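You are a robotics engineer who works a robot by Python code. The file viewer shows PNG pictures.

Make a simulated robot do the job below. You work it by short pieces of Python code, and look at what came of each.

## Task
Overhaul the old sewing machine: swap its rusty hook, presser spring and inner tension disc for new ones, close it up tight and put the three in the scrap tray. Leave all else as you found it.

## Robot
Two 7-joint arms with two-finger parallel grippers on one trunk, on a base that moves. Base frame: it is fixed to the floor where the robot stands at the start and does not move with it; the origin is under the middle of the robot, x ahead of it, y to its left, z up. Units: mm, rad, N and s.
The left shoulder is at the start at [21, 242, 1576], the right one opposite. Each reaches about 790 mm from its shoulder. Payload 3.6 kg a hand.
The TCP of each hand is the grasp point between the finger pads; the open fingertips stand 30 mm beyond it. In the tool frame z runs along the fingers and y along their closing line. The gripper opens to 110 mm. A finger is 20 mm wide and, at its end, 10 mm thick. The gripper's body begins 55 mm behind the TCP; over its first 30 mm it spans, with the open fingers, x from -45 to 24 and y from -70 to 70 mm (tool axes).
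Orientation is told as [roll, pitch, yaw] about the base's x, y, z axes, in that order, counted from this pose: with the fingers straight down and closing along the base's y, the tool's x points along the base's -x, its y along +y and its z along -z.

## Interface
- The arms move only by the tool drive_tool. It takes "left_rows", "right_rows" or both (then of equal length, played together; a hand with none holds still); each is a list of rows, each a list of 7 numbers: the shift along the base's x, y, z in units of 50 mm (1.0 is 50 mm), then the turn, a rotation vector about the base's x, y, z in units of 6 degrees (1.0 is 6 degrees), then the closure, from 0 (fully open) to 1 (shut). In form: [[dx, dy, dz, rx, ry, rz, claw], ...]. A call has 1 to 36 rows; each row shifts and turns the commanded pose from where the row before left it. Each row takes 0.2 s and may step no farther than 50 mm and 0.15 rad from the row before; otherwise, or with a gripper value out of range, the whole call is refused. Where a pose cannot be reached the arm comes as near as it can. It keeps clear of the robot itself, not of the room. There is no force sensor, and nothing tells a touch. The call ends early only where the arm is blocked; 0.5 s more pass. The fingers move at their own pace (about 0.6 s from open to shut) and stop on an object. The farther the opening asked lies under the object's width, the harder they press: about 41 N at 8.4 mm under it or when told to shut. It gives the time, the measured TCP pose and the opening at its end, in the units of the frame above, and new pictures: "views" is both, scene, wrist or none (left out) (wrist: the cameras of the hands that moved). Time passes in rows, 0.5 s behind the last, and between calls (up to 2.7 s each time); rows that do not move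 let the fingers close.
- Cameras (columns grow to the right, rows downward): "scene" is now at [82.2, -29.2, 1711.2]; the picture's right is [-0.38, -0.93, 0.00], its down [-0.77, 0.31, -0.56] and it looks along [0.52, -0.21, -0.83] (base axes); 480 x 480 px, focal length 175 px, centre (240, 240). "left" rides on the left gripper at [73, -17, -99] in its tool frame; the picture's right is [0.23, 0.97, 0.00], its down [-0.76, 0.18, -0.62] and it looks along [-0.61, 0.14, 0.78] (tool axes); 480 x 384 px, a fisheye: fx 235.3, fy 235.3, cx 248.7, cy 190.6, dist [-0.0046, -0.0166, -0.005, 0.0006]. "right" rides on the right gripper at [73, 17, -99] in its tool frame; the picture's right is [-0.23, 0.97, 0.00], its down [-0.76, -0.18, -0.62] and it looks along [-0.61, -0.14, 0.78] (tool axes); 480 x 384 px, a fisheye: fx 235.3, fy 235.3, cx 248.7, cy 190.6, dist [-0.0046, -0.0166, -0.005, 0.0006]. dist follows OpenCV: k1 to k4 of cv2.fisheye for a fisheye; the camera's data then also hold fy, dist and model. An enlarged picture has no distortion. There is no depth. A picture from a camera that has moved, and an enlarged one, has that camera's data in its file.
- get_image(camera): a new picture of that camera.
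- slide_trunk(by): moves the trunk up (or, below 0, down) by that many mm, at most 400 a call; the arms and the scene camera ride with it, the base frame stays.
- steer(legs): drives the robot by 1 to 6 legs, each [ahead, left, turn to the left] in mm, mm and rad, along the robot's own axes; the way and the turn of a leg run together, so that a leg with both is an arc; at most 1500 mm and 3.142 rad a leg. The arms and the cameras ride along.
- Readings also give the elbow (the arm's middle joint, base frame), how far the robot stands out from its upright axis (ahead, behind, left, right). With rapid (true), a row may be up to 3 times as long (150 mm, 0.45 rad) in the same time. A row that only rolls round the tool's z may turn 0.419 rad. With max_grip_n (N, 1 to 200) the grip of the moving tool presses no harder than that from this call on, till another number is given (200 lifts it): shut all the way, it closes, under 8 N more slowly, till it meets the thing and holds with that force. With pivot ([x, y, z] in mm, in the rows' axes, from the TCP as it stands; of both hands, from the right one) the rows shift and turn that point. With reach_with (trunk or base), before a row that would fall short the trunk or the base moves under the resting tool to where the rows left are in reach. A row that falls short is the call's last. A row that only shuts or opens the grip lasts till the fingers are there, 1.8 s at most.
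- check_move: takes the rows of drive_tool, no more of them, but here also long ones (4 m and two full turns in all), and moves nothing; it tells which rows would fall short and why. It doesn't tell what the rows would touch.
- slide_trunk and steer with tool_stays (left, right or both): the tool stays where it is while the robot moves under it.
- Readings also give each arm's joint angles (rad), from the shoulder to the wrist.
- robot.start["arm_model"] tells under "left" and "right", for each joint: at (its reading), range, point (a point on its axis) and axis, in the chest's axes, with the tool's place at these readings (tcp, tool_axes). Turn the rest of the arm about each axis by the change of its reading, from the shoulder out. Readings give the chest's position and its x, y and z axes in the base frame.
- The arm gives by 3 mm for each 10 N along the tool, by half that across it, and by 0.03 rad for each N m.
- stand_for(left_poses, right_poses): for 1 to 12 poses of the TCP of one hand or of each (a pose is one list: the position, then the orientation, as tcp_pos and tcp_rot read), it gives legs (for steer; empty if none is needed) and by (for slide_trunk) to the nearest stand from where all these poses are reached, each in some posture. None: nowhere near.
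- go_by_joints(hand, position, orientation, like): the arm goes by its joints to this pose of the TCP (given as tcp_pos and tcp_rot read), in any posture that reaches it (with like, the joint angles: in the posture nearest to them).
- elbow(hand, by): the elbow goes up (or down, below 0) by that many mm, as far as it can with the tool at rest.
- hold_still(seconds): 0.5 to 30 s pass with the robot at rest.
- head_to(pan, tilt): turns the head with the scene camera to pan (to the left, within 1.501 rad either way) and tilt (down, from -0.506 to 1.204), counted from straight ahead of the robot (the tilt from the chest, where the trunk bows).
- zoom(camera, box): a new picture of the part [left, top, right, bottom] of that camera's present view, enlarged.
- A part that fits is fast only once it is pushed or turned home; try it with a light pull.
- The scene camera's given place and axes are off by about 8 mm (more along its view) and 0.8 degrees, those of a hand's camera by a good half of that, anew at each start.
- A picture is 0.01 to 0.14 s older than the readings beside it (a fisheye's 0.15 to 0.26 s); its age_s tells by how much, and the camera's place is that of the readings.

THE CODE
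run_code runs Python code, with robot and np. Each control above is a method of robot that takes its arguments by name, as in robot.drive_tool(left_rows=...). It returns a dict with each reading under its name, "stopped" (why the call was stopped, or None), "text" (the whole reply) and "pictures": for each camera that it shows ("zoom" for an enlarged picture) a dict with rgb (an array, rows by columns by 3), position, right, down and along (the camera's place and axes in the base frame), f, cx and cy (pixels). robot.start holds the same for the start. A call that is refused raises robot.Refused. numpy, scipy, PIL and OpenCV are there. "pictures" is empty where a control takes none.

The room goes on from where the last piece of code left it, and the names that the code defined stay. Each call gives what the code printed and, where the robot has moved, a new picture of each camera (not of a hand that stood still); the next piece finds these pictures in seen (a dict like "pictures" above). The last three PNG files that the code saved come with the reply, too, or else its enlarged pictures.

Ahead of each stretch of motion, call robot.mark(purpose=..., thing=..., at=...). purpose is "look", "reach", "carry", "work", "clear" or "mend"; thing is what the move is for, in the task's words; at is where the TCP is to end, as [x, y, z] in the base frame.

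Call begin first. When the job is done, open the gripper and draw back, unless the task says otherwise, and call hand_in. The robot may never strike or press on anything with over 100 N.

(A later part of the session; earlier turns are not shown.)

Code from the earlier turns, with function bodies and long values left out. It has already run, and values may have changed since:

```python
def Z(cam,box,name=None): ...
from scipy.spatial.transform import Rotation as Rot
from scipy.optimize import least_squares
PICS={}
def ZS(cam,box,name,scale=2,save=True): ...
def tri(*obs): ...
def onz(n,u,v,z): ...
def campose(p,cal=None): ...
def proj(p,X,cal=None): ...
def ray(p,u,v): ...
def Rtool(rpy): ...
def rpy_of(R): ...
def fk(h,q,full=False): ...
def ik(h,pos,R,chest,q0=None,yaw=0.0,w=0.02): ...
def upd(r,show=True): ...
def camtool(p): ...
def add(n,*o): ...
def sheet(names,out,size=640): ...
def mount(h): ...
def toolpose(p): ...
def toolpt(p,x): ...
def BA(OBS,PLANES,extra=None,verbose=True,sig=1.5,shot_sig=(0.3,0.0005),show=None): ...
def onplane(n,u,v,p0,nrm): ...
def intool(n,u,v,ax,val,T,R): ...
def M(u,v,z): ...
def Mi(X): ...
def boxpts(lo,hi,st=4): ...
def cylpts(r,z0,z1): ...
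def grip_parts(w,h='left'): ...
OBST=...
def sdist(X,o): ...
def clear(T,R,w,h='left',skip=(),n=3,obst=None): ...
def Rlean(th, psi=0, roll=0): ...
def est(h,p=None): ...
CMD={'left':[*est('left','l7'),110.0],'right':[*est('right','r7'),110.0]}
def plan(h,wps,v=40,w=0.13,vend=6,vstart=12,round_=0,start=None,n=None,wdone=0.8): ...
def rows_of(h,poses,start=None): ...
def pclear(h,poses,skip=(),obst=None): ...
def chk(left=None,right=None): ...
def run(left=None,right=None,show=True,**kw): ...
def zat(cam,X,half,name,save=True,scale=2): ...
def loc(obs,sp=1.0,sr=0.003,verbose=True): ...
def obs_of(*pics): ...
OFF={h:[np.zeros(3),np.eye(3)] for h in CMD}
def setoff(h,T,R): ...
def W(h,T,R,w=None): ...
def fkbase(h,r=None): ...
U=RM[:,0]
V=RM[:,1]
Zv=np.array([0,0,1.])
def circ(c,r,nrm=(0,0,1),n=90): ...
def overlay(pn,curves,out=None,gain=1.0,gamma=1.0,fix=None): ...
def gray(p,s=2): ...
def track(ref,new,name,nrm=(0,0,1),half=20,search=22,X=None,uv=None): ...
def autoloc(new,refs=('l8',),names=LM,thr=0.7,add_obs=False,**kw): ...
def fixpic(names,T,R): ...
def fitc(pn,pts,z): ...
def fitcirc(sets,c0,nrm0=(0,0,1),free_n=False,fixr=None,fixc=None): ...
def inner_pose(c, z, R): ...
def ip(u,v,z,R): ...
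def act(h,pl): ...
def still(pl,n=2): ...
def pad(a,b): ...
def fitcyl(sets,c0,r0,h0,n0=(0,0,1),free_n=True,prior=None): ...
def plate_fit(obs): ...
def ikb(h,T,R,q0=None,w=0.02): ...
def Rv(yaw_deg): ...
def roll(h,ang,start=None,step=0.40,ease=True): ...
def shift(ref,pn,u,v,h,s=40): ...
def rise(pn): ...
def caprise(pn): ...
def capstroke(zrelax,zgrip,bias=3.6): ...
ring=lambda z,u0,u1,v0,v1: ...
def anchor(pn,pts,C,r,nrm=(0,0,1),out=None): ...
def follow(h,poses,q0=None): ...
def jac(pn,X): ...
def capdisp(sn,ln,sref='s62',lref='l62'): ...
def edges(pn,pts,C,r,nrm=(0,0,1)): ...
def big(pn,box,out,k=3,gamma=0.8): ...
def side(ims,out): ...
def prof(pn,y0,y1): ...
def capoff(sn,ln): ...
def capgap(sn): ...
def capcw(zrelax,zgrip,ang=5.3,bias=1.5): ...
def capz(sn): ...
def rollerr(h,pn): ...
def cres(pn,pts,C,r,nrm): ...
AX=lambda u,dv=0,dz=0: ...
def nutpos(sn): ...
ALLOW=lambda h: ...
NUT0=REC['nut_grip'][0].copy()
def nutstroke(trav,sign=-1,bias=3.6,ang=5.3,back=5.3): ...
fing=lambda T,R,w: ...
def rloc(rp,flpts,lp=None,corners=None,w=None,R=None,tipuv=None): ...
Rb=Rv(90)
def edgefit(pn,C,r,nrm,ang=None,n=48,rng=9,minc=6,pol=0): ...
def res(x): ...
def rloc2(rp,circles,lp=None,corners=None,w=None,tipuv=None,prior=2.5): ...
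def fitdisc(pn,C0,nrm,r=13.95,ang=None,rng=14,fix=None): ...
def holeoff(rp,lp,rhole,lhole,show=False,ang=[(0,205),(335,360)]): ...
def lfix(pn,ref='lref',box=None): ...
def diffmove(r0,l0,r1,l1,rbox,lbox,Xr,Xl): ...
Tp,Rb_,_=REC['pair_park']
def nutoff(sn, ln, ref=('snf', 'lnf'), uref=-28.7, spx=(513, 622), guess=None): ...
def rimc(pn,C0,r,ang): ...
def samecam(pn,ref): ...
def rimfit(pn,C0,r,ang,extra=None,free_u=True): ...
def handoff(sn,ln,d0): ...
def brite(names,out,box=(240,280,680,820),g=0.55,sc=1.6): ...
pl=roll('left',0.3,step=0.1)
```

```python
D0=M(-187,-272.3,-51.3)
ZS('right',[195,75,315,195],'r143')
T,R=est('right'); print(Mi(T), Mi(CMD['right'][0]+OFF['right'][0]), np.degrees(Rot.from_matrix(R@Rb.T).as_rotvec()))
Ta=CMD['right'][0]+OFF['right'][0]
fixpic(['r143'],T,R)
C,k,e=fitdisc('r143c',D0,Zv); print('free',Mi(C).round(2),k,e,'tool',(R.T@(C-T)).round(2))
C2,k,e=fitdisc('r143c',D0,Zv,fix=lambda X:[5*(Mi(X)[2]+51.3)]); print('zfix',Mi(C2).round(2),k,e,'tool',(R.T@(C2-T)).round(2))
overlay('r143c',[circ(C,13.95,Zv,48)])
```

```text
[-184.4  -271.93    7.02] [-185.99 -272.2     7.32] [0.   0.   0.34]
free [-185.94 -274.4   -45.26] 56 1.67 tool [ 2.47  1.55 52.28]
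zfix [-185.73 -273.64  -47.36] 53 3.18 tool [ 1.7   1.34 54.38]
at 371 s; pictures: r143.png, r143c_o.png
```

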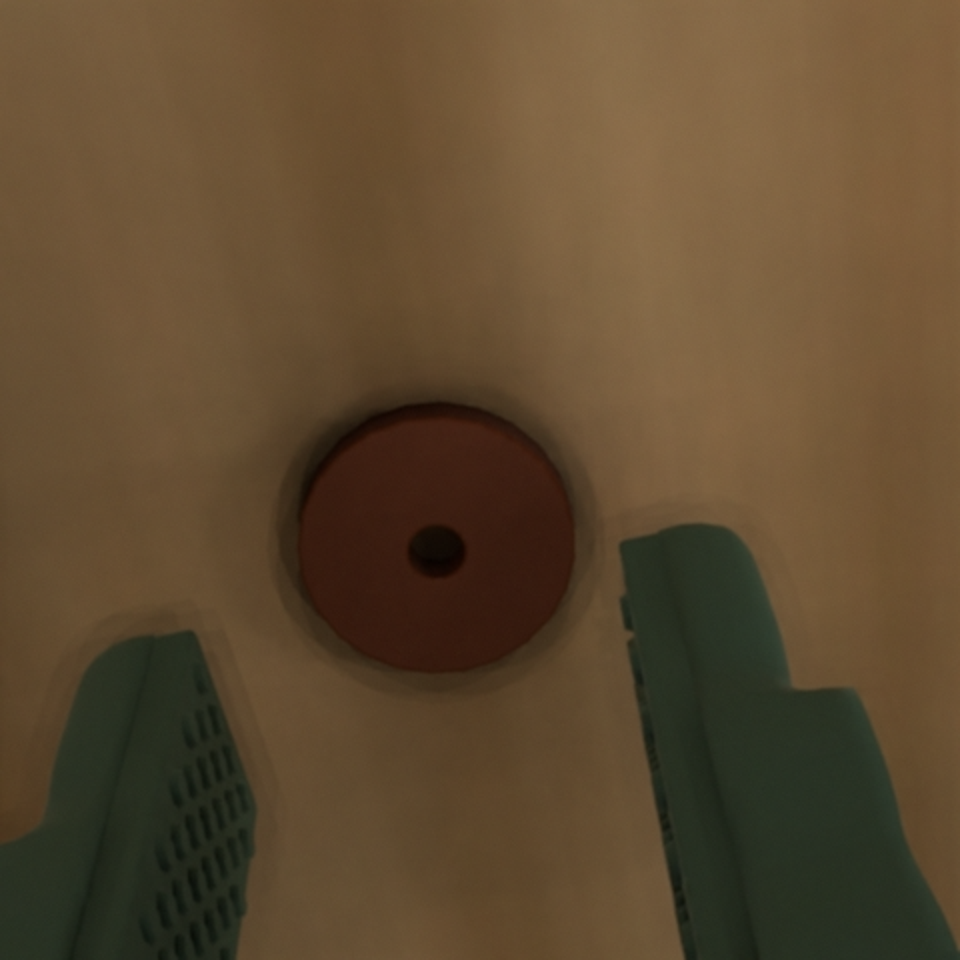

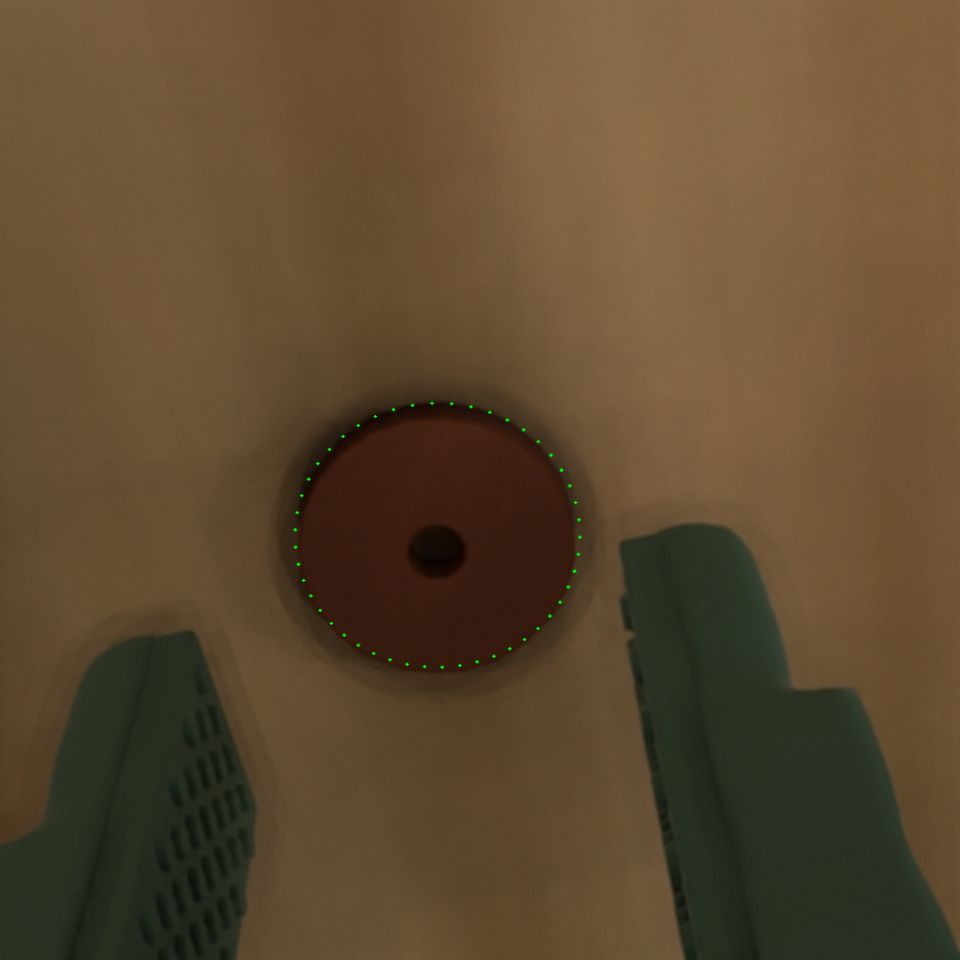

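```python
C,k,e=fitdisc('r143c',D0,Zv,ang=[(175,360),(0,5)]); print('free',Mi(C).round(2),k,e,'tool',(R.T@(C-T)).round(2))
C2,k,e=fitdisc('r143c',D0,Zv,ang=[(175,360),(0,5)],fix=lambda X:[20*(Mi(X)[2]+51.3)]); print('zfix',Mi(C2).round(2),k,e,'tool',(R.T@(C2-T)).round(2))
overlay('r143c',[circ(C2,13.95,Zv,48)])
Tl,Rl,_=CMD['left']
Rl2=Rl@Rot.from_euler('z',-1.0).as_matrix()
p1=[(NUT0,Rl,0),(NUT0,Rl,38)]
pl=p1+plan('left',[(NUT0-42*U,Rl,42),(M(-125,20,195),Rl2,110)],v=28,w=0.14,round_=10,start=p1[-1],vstart=10,wdone=1.0)
print(len(pl),pclear('left',act('left',pl[5:]),skip=('board',)))
for (Tt,Rt,wt),(q,e1,e2,el) in list(zip(pl,follow('left',pl)))[::2]: print(Mi(Tt).round(0),round(wt),np.round(q,2),round(e1,1),Mi(el).round(0))
print(chk(left=pl))
```

```text
free [-185.28 -271.97  -48.29] 47 0.65 tool [ 0.04  0.88 55.31]
zfix [-184.94 -270.23  -51.27] 46 1.31 tool [-1.7   0.54 58.29]
13 (46.2, 'tips', 'tens', 0)
[-39. -70. 151.] 0 [ 0.99  0.1  -2.13  1.56  0.15 -2.19 -2.86] 0.0 [-197.  172.  308.]
[-50. -70. 151.] 39 [ 0.97  0.11 -2.13  1.59  0.15 -2.23 -2.86] 0.0 [-201.  175.  303.]
[-85. -61. 156.] 49 [ 0.89  0.17 -2.09  1.7   0.09 -2.32 -2.78] 0.0 [-219.  192.  287.]
[-97. -36. 168.] 67 [ 0.86  0.28 -2.05  1.82 -0.01 -2.31 -2.58] 0.0 [-231.  224.  283.]
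[-109.  -12.  179.] 86 [ 0.82  0.38 -2.02  1.93 -0.1  -2.29 -2.38] 0.0 [-245.  254.  282.]
[-120.   10.  190.] 103 [ 0.79  0.48 -1.99  2.02 -0.19 -2.25 -2.2 ] 0.0 [-260.  281.  283.]
[-125.   20.  195.] 110 [ 0.78  0.52 -1.98  2.06 -0.22 -2.24 -2.11] 0.0 [-267.  292.  285.]
every row is in reach
at 371 s; pictures: scene, r143c_o.png
```

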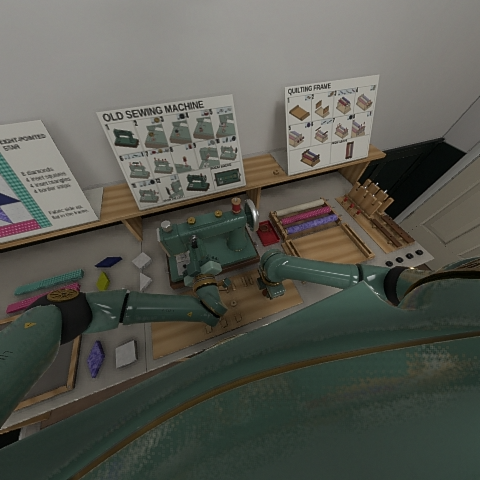

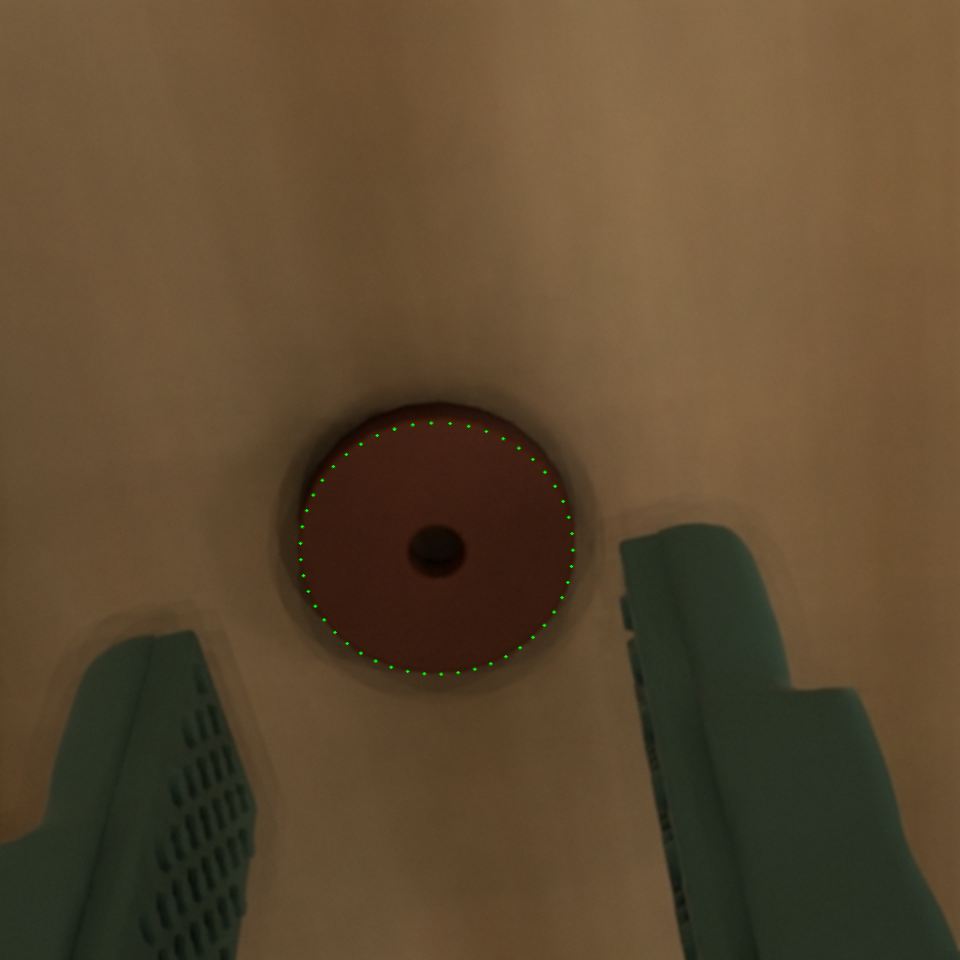

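```python
robot.mark(purpose='clear',thing='tension nut',at=pl[-1][0].tolist())
r=run(left=pl[:5],show=False)
Tg=Tp+0.5*Zv-0.6*U+0.5*V
robot.mark(purpose='reach',thing='rusty tension disc',at=(Tg+OFF['right'][0]).tolist())
pr=plan('right',[(Tg,Rb_,36)],v=8,vstart=8,vend=3)
a,b=pad(pl[5:],still(pr,2)); print(len(a),len(pr))
r=run(left=a,right=b)
ZS('scene',PICS['s92']['box'],'s144',save=False); print(nutpos('s144')); sheet(['s92','s144'],'a',800)
ZS('right',[195,85,315,205],'r144')
T,R=est('right'); fixpic(['r144'],T,R)
C,k,e=fitdisc('r144c',T+R@[0,0,26.5],Zv,ang=[(200,340)],rng=20); print('free',Mi(C).round(2),k,e,'tool',(R.T@(C-T)).round(2),Mi(T))
overlay('r144c',[circ(C,13.95,Zv,48)])
```

```text
8 5
left t 375.1 err [2.76 0.59 1.22] rot [-0.23 -0.06  0.03] w 107.8 q [ 0.78  0.52 -1.97  2.06 -0.23 -2.23 -2.12] elb [ 506.9  258.1 1105.9]
right t 375.1 err [ 0.28 -0.83  0.1 ] rot [0.   0.06 0.34] w 35.8 q [ 0.17  0.64 -0.94  1.83  0.97 -1.66 -0.1 ] elb [ 381.7 -521.8 1063.3]
(-0.03, [2.8, -0.9], 0.94)
free [-186.31 -273.98  -47.56] 36 0.77 tool [ 0.67  0.36 25.79] [-185.93 -273.3   -21.78]
at 375 s; pictures: scene, right, left, a.png, r144.png, r144c_o.png
```

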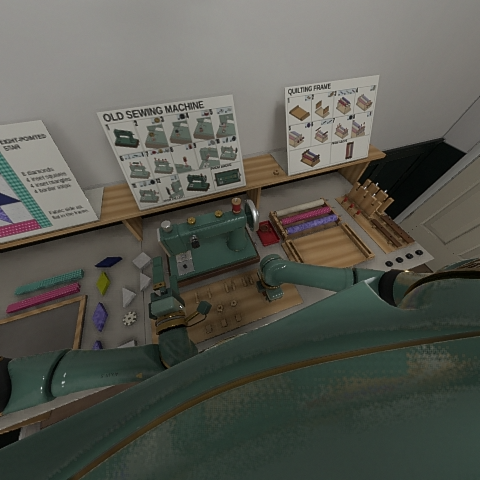

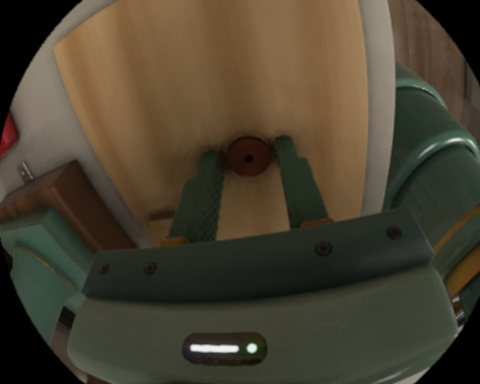

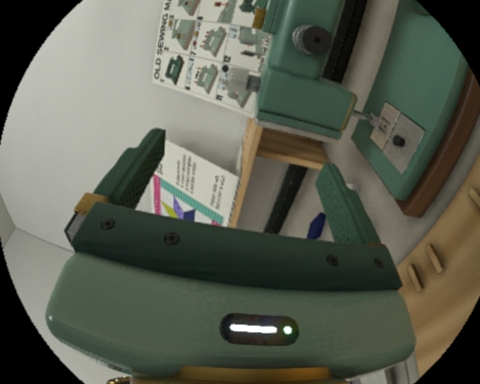

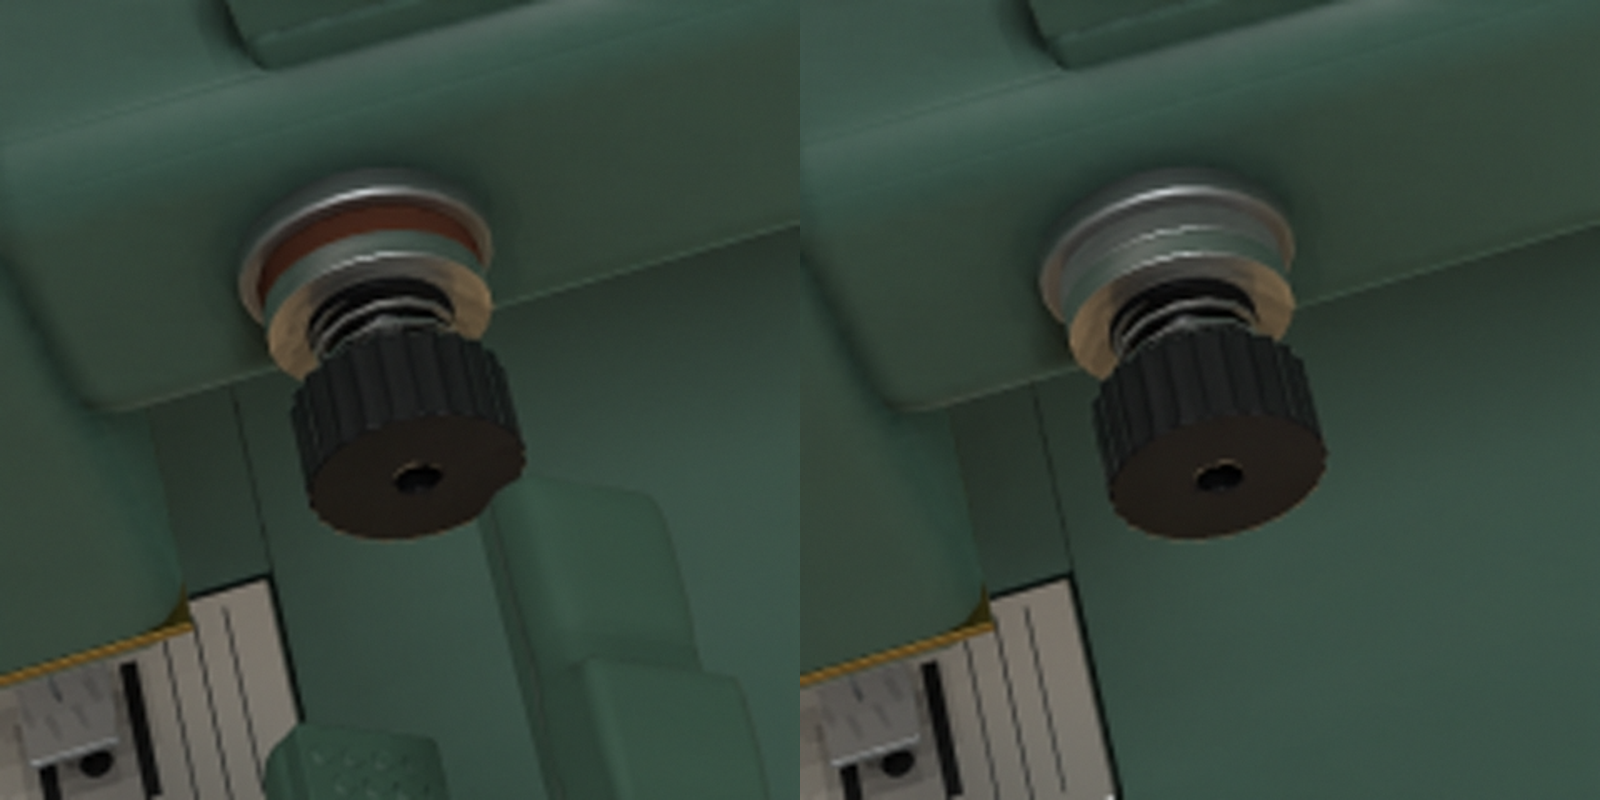

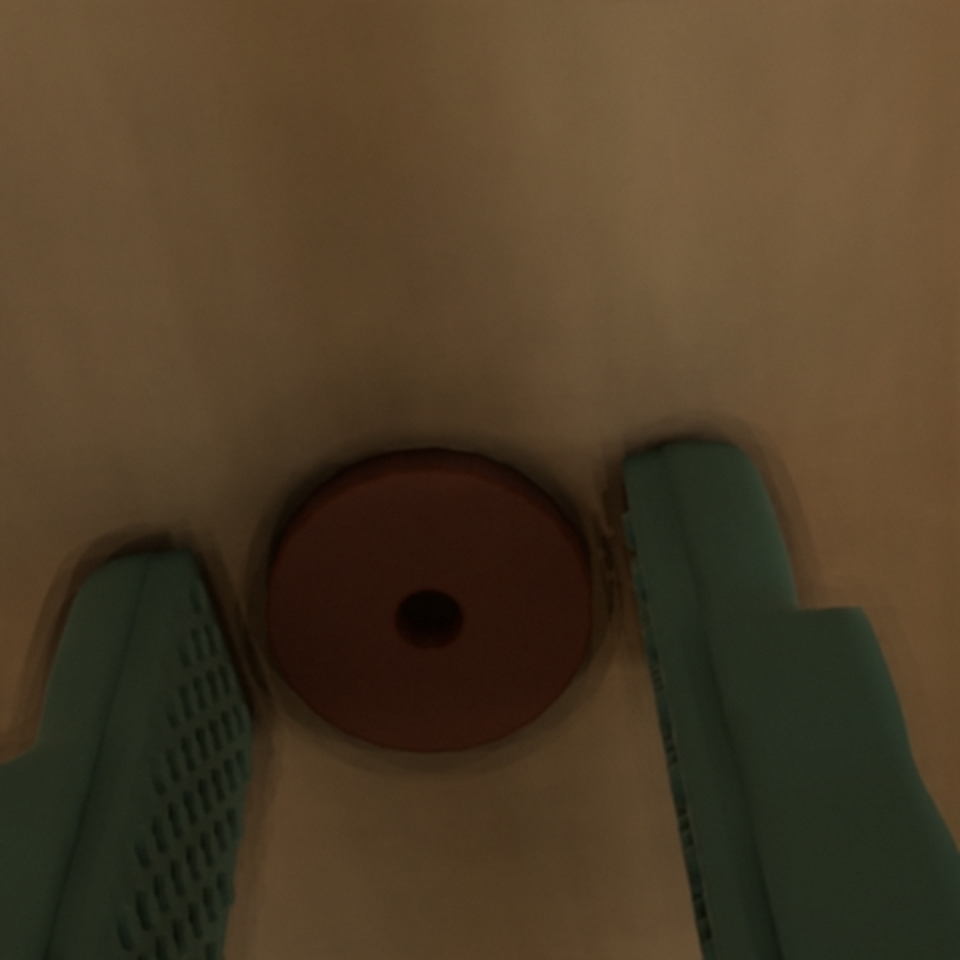

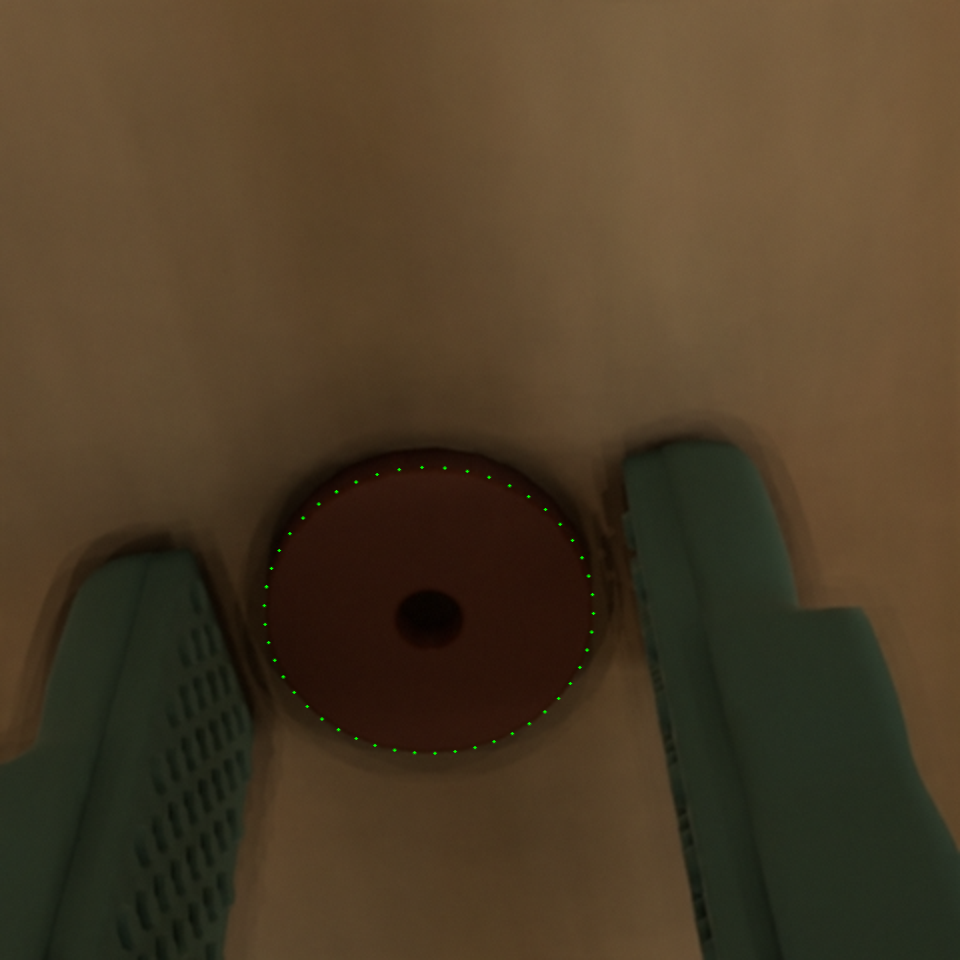

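```python
C,k,e=fitdisc('r144c',C,Zv,ang=[(168,360),(0,12)],rng=8); print('free',Mi(C).round(2),k,e,'tool',(R.T@(C-T)).round(2),Mi(T))
tips=[T+R@np.array([x,y,30]) for x in (-10,10) for y in (-17.9,17.9)]
overlay('r144c',[circ(C,13.95,Zv,48),np.array(tips)],gain=1.8)
for n in ['r104','r105','r106','r107','r108','r109','r110','r111','r112','r113']:
    if n in PICS: print(n,Mi(PICS[n]['right_tcp_pos']).round(1),PICS[n]['right_width'],np.round(PICS[n]['box']))
ZS('scene',PICS['s69']['box'],'s145')
```

```text
free [-186.41 -274.42  -46.94] 41 0.82 tool [ 1.12  0.46 25.16] [-185.93 -273.3   -21.78]
r104 [-185.8 -207.9  -22.2] 28.5 [209. 120. 292. 203.]
r105 [-45.8 -69.1 153.8] 38.3 [213. 105. 287. 180.]
r106 [-18.4 -69.8 153.1] 35.5 [208. 122. 292. 206.]
r107 [-21.2 -69.9 152.9] 27.0 [208. 122. 292. 206.]
r108 [-30.4 -71.1 154.2] 27.0 [208. 122. 292. 206.]
r109 [-58.1 -70.  153.7] 27.0 [208. 122. 292. 206.]
r110 [-185.5 -273.3  -21.3] 27.0 [208. 122. 292. 206.]
r111 [-186.7 -271.9  -23.2] 37.9 [208. 122. 292. 206.]
r112 [-186.7 -339.2  -23.6] 36.1 [208. 122. 292. 206.]
r113 [-185.9 -338.3   -1.1] 26.6 [208. 122. 292. 206.]
at 375 s; pictures: r144c_o.png, s145.png
```

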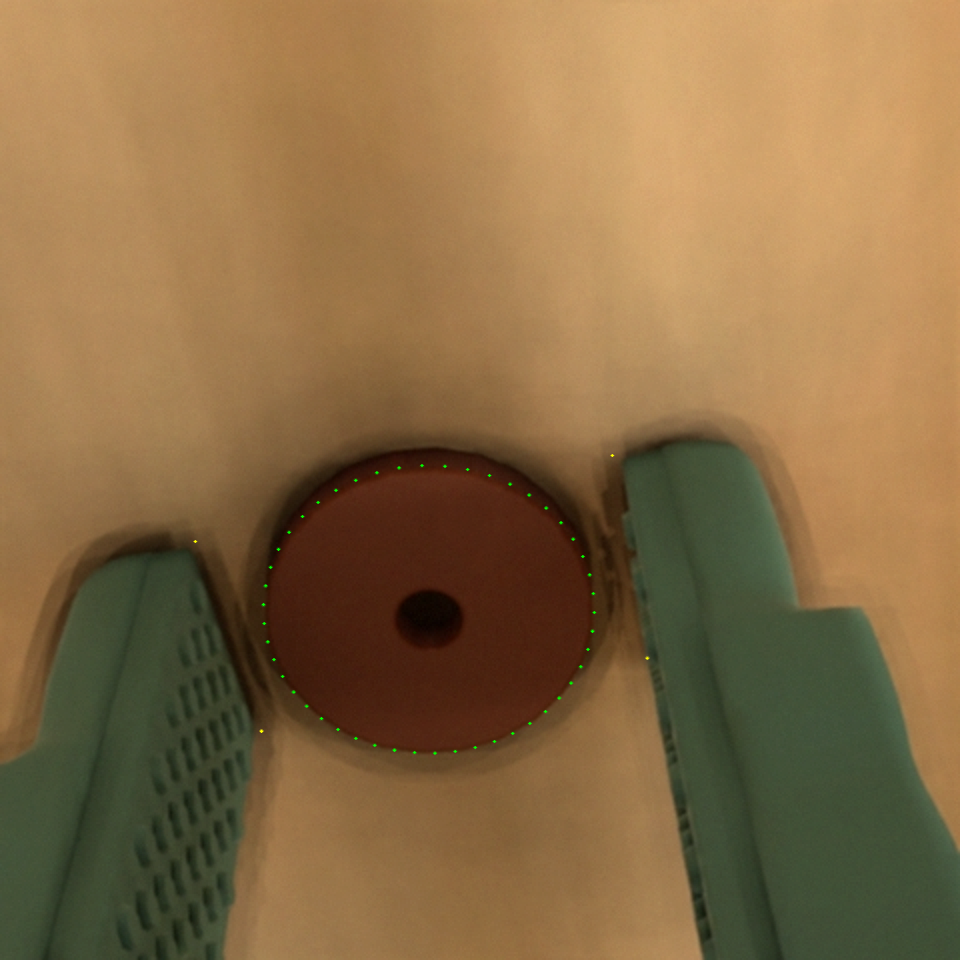

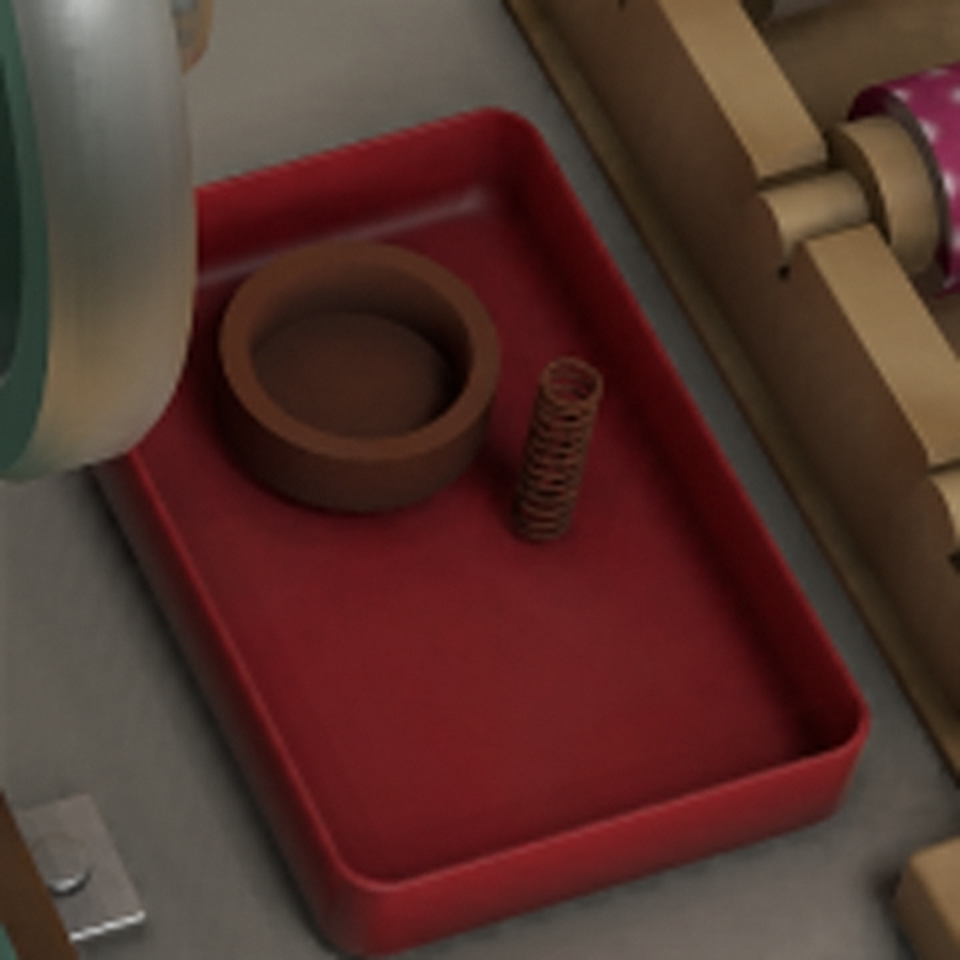

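```python
ZS('right',PICS['r112']['box'],'r145',save=False); sheet(['r112','r145'],'a',800)
for n in ('r112','r145'):
    Tn_,Rn_=est('right',PICS[n]); fixpic([n],T,R)
    g=gray(n)
print(OBST['wheel'],OBST['hub'],OBST['rails'],OBST['rolls'],OBST['pillar'])
for yaw in (60,75,85,90,100):
  for v in (-392,-398):
    Tt=M(46,v,-25); Rt=Rv(yaw)
    print(yaw,v,[clear(Tt+dz*Zv,Rt,34,'right',skip=('board',),n=2) for dz in (0,60)])
```

```text
('b', [-12, -322, 100], [100, -280, 214]) ('b', [25, -340, 140], [62, -320, 175]) ('b', [-140, -240, -56], [-96, 150, -45]) ('b', [15, -800, -60], [190, -452, 5]) ('cz', 44, -232, 0, 130, 40)
60 -392 [[(0.0, 'wrist', 'hub'), (18.0, 'wrist', 'wheel')], [(0.0, 'wrist', 'hub'), (11.7, 'hous', 'hub')]]
60 -398 [[(6.0, 'wrist', 'hub'), (24.0, 'wrist', 'wheel')], [(6.0, 'wrist', 'hub'), (16.5, 'hous', 'hub')]]
75 -392 [[(0.0, 'wrist', 'hub'), (18.0, 'wrist', 'wheel')], [(0.0, 'wrist', 'hub'), (13.7, 'box', 'hub')]]
75 -398 [[(6.0, 'wrist', 'hub'), (24.0, 'wrist', 'wheel')], [(6.0, 'wrist', 'hub'), (16.6, 'box', 'hub')]]
85 -392 [[(0.0, 'wrist', 'hub'), (18.0, 'wrist', 'wheel')], [(0.0, 'wrist', 'hub'), (14.2, 'box', 'hub')]]
85 -398 [[(6.0, 'wrist', 'hub'), (24.0, 'wrist', 'wheel')], [(6.0, 'wrist', 'hub'), (17.5, 'box', 'hub')]]
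90 -392 [[(0.0, 'wrist', 'hub'), (18.0, 'wrist', 'wheel')], [(0.0, 'wrist', 'hub'), (14.8, 'box', 'hub')]]
90 -398 [[(6.0, 'wrist', 'hub'), (24.0, 'wrist', 'wheel')], [(6.0, 'wrist', 'hub'), (18.4, 'box', 'hub')]]
100 -392 [[(0.0, 'wrist', 'hub'), (18.0, 'wrist', 'wheel')], [(0.0, 'wrist', 'hub'), (13.9, 'box', 'hub')]]
100 -398 [[(6.0, 'wrist', 'hub'), (24.0, 'wrist', 'wheel')], [(6.0, 'wrist', 'hub'), (17.0, 'box', 'hub')]]
at 375 s; pictures: a.png
```

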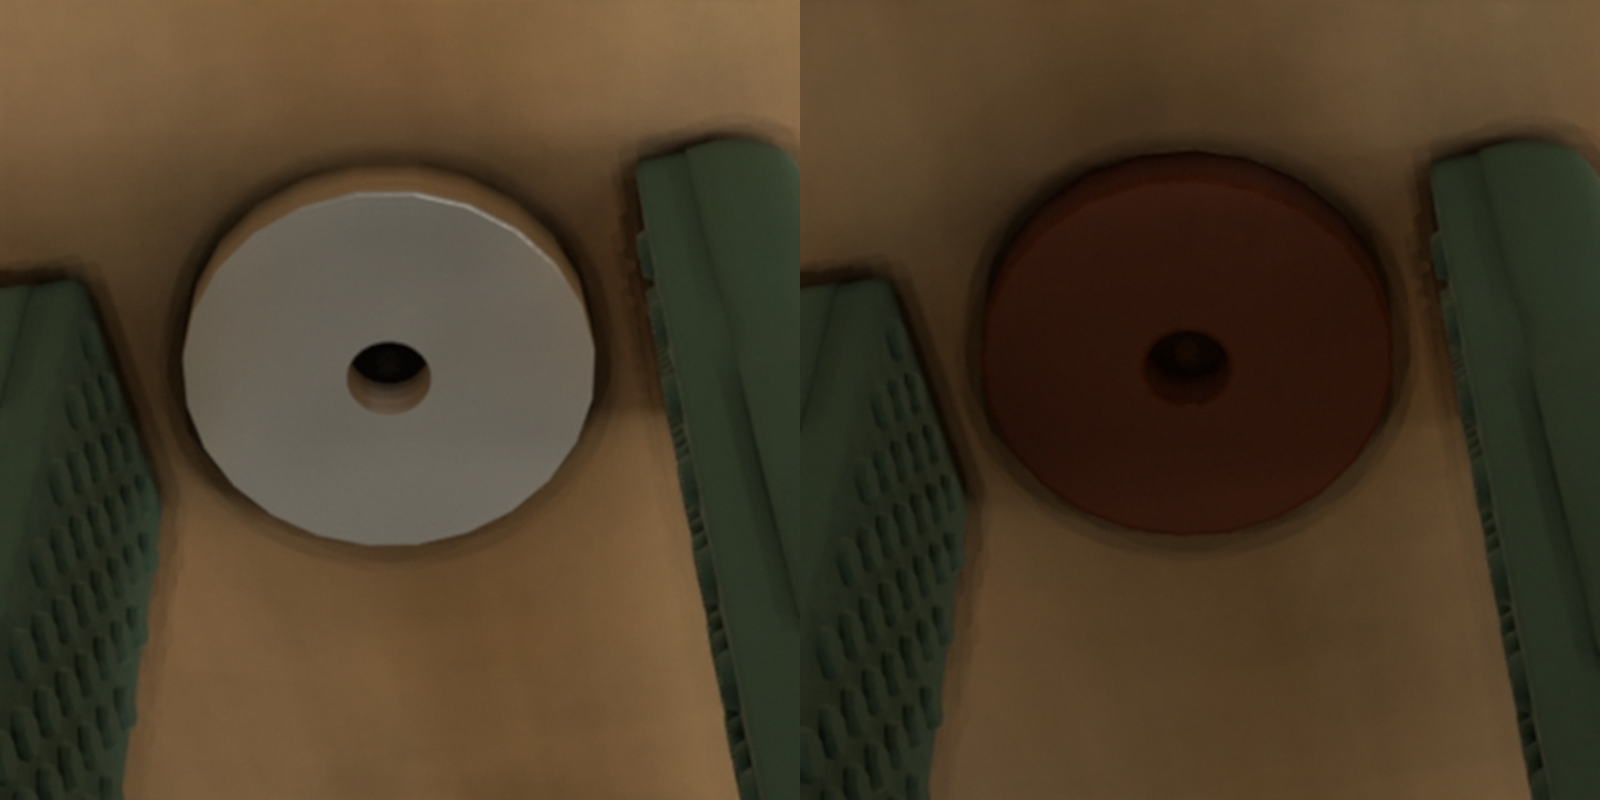

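```python
Rt=Rot.from_rotvec(np.radians(7)*U).as_matrix()@Rv(90)
Dc=M(50,-393,-52.0); Tt=Dc-Rt@np.array([0,0,29.])
print(Mi(Tt))
OB2=dict(OBST); OB2['rspr']=('cz',77,-413,-56,-20,6); OB2['rhook']=('cz',108,-392,-56,-38,23)
OB2['rim1']=('b',[15,-434,-56],[19,-351,-41]); OB2['rim2']=('b',[15,-436,-56],[144,-432,-41]); OB2['rim3']=('b',[15,-353,-56],[144,-349,-41])
for w_ in (28,33): print(clear(Tt,Rt,w_,'right',skip=('board',),n=6,obst=OB2))
T0,R0,_=CMD['right']
p1=[(T0-0.8*Zv,R0,18),(T0-0.8*Zv+0.01*Zv,R0,18)]
wps=[(T0+32*Zv,R0,18),W('right',M(-70,-408,35),Rt,18),W('right',Tt+42*Zv-3*V,Rt,18),W('right',Tt+12*Zv,Rt,18)]
pr=plan('right',wps,v=34,round_=12,start=p1[-1],vstart=8,vend=5)
print(len(pr),pclear('right',act('right',pr[2:]),skip=('discs','ts','ndisc'),obst=OB2))
for (T_,R_,w_),(q,e1,e2,el) in list(zip(act('right',pr),follow('right',act('right',pr)))): print(Mi(T_).round(0),np.round(q,2),round(e1,1),Mi(el).round(0),clear(T_,R_,28,'right',skip=('discs','ts','ndisc'),n=1,obst=OB2))
print(chk(right=p1+pr))
```

```text
[  50.   -396.53  -23.22]
[(-1.3, 'fing', 'rspr'), (1.4, 'tips', 'rspr'), (7.0, 'tips', 'rim1'), (11.0, 'tips', 'rhook'), (14.2, 'fing', 'rhook'), (14.5, 'fing', 'rim1')]
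[(-1.6, 'fing', 'rspr'), (0.8, 'tips', 'rspr'), (4.5, 'tips', 'rim1'), (8.5, 'tips', 'rhook'), (13.2, 'fing', 'rhook'), (14.3, 'fing', 'rim1')]
14 (4.9, 'tips', 'rspr', 11)
[-186. -272.  -15.] [ 0.17  0.65 -0.93  1.87  0.99 -1.69 -0.08] 0.0 [-354. -497.  246.] [(10.6, 'tips', 'board')]
[-183. -276.    4.] [ 0.18  0.67 -0.92  1.93  1.05 -1.76 -0.04] 0.0 [-351. -505.  252.] [(29.5, 'tips', 'board')]
[-165. -296.   13.] [ 0.2   0.73 -0.87  1.92  1.11 -1.71 -0.11] 0.0 [-345. -519.  264.] [(37.9, 'tips', 'board')]
[-144. -321.   18.] [ 0.23  0.78 -0.83  1.88  1.18 -1.65 -0.21] 0.0 [-340. -532.  275.] [(42.6, 'tips', 'board')]
[-123. -346.   23.] [ 0.25  0.82 -0.78  1.83  1.24 -1.6  -0.32] 0.0 [-335. -541.  286.] [(47.3, 'tips', 'board')]
[-102. -370.   27.] [ 0.28  0.85 -0.74  1.76  1.31 -1.56 -0.43] 0.0 [-330. -548.  295.] [(46.6, 'hous', 'wheel')]
[ -81. -394.   32.] [ 0.31  0.87 -0.71  1.68  1.38 -1.54 -0.55] 0.0 [-323. -552.  302.] [(57.0, 'tips', 'board')]
[ -55. -406.   33.] [ 0.37  0.83 -0.69  1.57  1.43 -1.55 -0.64] 0.0 [-309. -545.  300.] [(54.3, 'box', 'wheel')]
[ -23. -405.   29.] [ 0.46  0.75 -0.7   1.42  1.43 -1.57 -0.7 ] 0.0 [-285. -524.  294.] [(41.2, 'tips', 'rim1')]
[   9. -402.   24.] [ 0.56  0.67 -0.71  1.25  1.42 -1.58 -0.78] 0.0 [-259. -501.  291.] [(29.7, 'wrist', 'hub')]
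[  37. -400.   19.] [ 0.64  0.58 -0.72  1.07  1.4  -1.56 -0.87] 0.0 [-234. -478.  293.] [(13.9, 'tips', 'rspr')]
[  49. -399.    8.] [ 0.69  0.53 -0.72  0.94  1.37 -1.51 -0.94] 0.0 [-221. -461.  293.] [(3.0, 'tips', 'rspr')]
[  50. -397.   -5.] [ 0.7   0.49 -0.73  0.86  1.35 -1.47 -0.99] 0.0 [-217. -452.  292.] [(2.2, 'tips', 'rspr')]
[  50. -397.  -11.] [ 0.7   0.48 -0.73  0.82  1.34 -1.44 -1.02] 0.0 [-215. -447.  291.] [(2.0, 'tips', 'rspr')]
every row is in reach
at 375 s; pictures: scene
```

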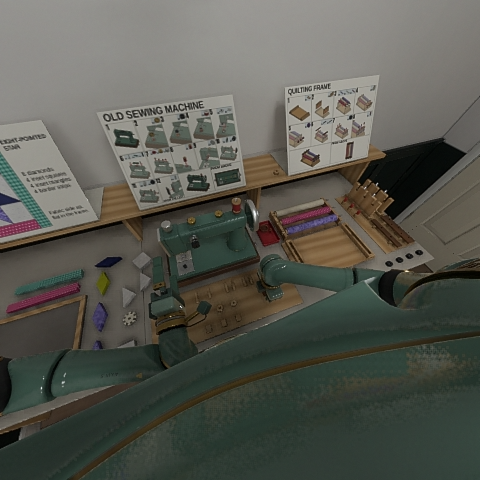

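```python
GP=grip_parts(33,'right')
names=('rspr','rhook','rim1','rim2','rim3','hub','wheel','rolls','bed','wood','pillar')
def score(yaw,u,v,lean):
    Rt=Rot.from_rotvec(np.radians(lean)*U).as_matrix()@Rv(yaw); Tt=M(u,v,-52)-Rt@np.array([0,0,29.])
    best=(99,)
    for k,Gp in GP.items():
        X=Mi(Tt+Gp@Rt.T)
        for on in names:
            d=float(sdist(X,OB2[on]).min()); 
            if on in('hub','wheel','rolls','bed','wood','pillar'): d-=10
            best=min(best,(round(d,1),k,on))
    dd=min(u-14-19, -353-(v+14), (v-14)+432)
    return min(best,(dd,'disc','rim'))
res=[]
for yaw in (90,105,120,135):
    for u in (46,50,54):
        for v in (-382,-386,-390,-394):
            for lean in (7,10):
                res.append((score(yaw,u,v,lean),yaw,u,v,lean))
res.sort(reverse=True)
for x in res[:14]: print(x)
# where the spring really stands, from the scene picture
for z,px in ((-55.7,(541,527)),):
    s=least_squares(lambda x:proj('s145',M(x[0],x[1],z))-np.array(px),[77,-413]); print(s.x)
for z,px in ((-41,(372,886)),(-41,(862,725)),(-41,(500,108))):
    s=least_squares(lambda x:proj('s145',M(x[0],x[1],z))-np.array(px),[77,-413]); print(s.x)
```

```text
((7.6, 'tips', 'rhook'), 135, 54, -390, 7)
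((7.1, 'wrist', 'hub'), 135, 54, -386, 7)
((6.3, 'tips', 'rhook'), 135, 54, -394, 7)
((5.8, 'tips', 'rhook'), 120, 54, -382, 10)
((5.2, 'tips', 'rim1'), 135, 50, -386, 7)
((5.2, 'tips', 'rim1'), 135, 50, -390, 7)
((5.2, 'tips', 'rim1'), 135, 50, -394, 7)
((5.0, 'hous', 'rolls'), 135, 54, -386, 10)
((5.0, 'hous', 'rolls'), 135, 54, -390, 10)
((5.0, 'hous', 'rolls'), 135, 54, -394, 10)
((5.0, 'hous', 'rolls'), 135, 50, -386, 10)
((5.0, 'hous', 'rolls'), 135, 50, -390, 10)
((5.0, 'hous', 'rolls'), 135, 50, -394, 10)
((4.6, 'tips', 'rhook'), 120, 54, -386, 7)
[  75.95 -410.48]
[  16.36 -354.59]
[  18.39 -433.54]
[ 144.05 -432.22]
at 375 s; pictures: none, as the robot has not moved
```

```python
OB2['rspr']=('cz',76,-411,-56,-20,6)
print(score(130,53,-388,7.5),score(135,54,-388,7.5),score(135,53,-388,7.5))
Rt=Rot.from_rotvec(np.radians(7.5)*U).as_matrix()@Rv(133); Tt=M(53,-388,-51.9)-Rt@np.array([0,0,29.])
up=-Rt[:,2]
wps=[(T0+32*Zv,R0,18),W('right',M(-60,-405,38),Rt,18),W('right',Tt+50*up,Rt,18),W('right',Tt+14*up,Rt,18)]
pr=plan('right',wps,v=34,round_=12,start=p1[-1],vstart=8,vend=5)
for (T_,R_,w_),(q,e1,e2,el) in list(zip(act('right',pr),follow('right',act('right',pr)))): print(Mi(T_).round(0),np.round(q,2),round(e1,1),Mi(el).round(0),clear(T_,R_,28,'right',skip=('discs','ts','ndisc'),n=2,obst=OB2))
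print(clear(Tt,Rt,33,'right',skip=('board',),n=8,obst=OB2))
print(chk(right=p1+pr+[W('right',Tt,Rt,18)]))
```

```text
(7.3, 'tips', 'rim1') (8.0, 'hous', 'rolls') (8.0, 'hous', 'rolls')
[-186. -272.  -14.] [ 0.17  0.65 -0.93  1.87  0.99 -1.7  -0.07] 0.0 [-354. -497.  246.] [(11.2, 'tips', 'board'), (31.3, 'tips', 'rails')]
[-183. -276.    5.] [ 0.19  0.68 -0.92  1.93  1.05 -1.76 -0.05] 0.0 [-350. -505.  253.] [(30.6, 'tips', 'board'), (37.6, 'tips', 'rails')]
[-163. -296.   13.] [ 0.22  0.74 -0.9   1.92  1.11 -1.69 -0.24] 0.0 [-342. -521.  266.] [(38.3, 'tips', 'board'), (51.1, 'tips', 'rails')]
[-142. -319.   18.] [ 0.26  0.79 -0.87  1.89  1.17 -1.62 -0.46] 0.0 [-334. -534.  280.] [(42.9, 'tips', 'board'), (65.6, 'tips', 'wood')]
[-120. -341.   24.] [ 0.3   0.84 -0.85  1.83  1.24 -1.56 -0.69] 0.0 [-327. -544.  291.] [(47.6, 'tips', 'board'), (53.5, 'tips', 'wood')]
[ -99. -364.   29.] [ 0.33  0.87 -0.82  1.77  1.31 -1.52 -0.93] 0.0 [-320. -551.  301.] [(45.1, 'hous', 'wheel'), (51.6, 'tips', 'wood')]
[ -78. -386.   34.] [ 0.37  0.88 -0.79  1.68  1.39 -1.5  -1.17] 0.0 [-313. -554.  309.] [(40.7, 'hous', 'wheel'), (52.4, 'wrist', 'wheel')]
[ -53. -403.   37.] [ 0.43  0.87 -0.78  1.57  1.46 -1.51 -1.37] 0.0 [-301. -550.  311.] [(37.6, 'hous', 'wheel'), (53.9, 'hous', 'hub')]
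[ -20. -403.   34.] [ 0.51  0.79 -0.78  1.42  1.47 -1.53 -1.44] 0.0 [-278. -531.  304.] [(30.0, 'hous', 'hub'), (33.5, 'hous', 'wheel')]
[  13. -401.   30.] [ 0.6   0.7  -0.78  1.25  1.47 -1.55 -1.52] 0.0 [-252. -507.  301.] [(19.4, 'hous', 'hub'), (28.3, 'wrist', 'hub')]
[  43. -399.   26.] [ 0.69  0.6  -0.79  1.06  1.45 -1.54 -1.61] 0.0 [-227. -481.  302.] [(19.4, 'hous', 'hub'), (24.8, 'tips', 'rspr')]
[  52. -396.   12.] [ 0.72  0.54 -0.79  0.93  1.43 -1.49 -1.69] 0.0 [-216. -464.  300.] [(15.9, 'tips', 'rspr'), (23.0, 'tips', 'rhook')]
[  53. -394.   -3.] [ 0.73  0.51 -0.8   0.85  1.4  -1.44 -1.74] 0.0 [-212. -453.  298.] [(11.5, 'tips', 'rhook'), (12.1, 'tips', 'rim1')]
[  53. -394.   -9.] [ 0.73  0.49 -0.8   0.81  1.39 -1.42 -1.77] 0.0 [-210. -448.  297.] [(9.6, 'tips', 'rhook'), (9.7, 'tips', 'rim1')]
[(7.8, 'tips', 'rim1'), (8.6, 'tips', 'rhook'), (9.7, 'tips', 'rim3'), (14.5, 'fing', 'rim1'), (15.1, 'fing', 'rhook'), (15.4, 'fing', 'rspr'), (15.9, 'fing', 'rim2'), (16.8, 'tips', 'rim2')]
every row is in reach
at 375 s; pictures: scene
```

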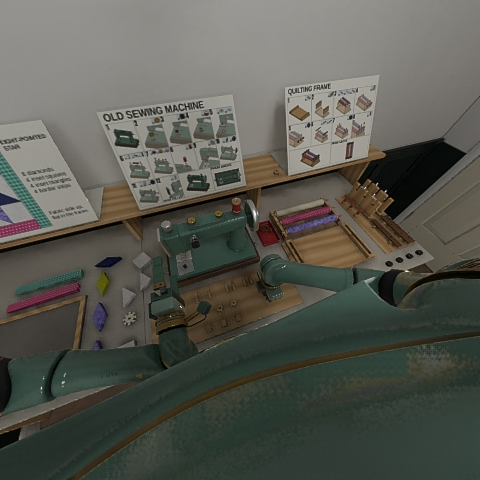

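```python
robot.mark(purpose='reach',thing='rusty tension disc',at=(p1[0][0]+OFF['right'][0]).tolist())
r=run(right=p1,show=False); print(r['right_width'])
if 25<r['right_width']<29:
    robot.mark(purpose='carry',thing='rusty tension disc',at=Tt.tolist())
    r=run(right=still(pr,1))
ZS('scene',PICS['s69']['box'],'s146'); ZS('right',[165,60,335,230],'r146')
T,R=est('right',PICS['r146']); print(Mi(T),Mi(Tt+14*up))
```

```text
26.8
right t 379.3 err [-1.65  0.34 -1.62] rot [-0.26 -0.18  0.07] w 26.8 q [ 0.74  0.5  -0.83  0.81  1.41 -1.4  -1.77] elb [ 527.  -486.8 1119.2]
[  51.98 -394.7    -9.32] [  53.   -393.61   -9.27]
at 379 s; pictures: scene, right, s146.png, r146.png
```

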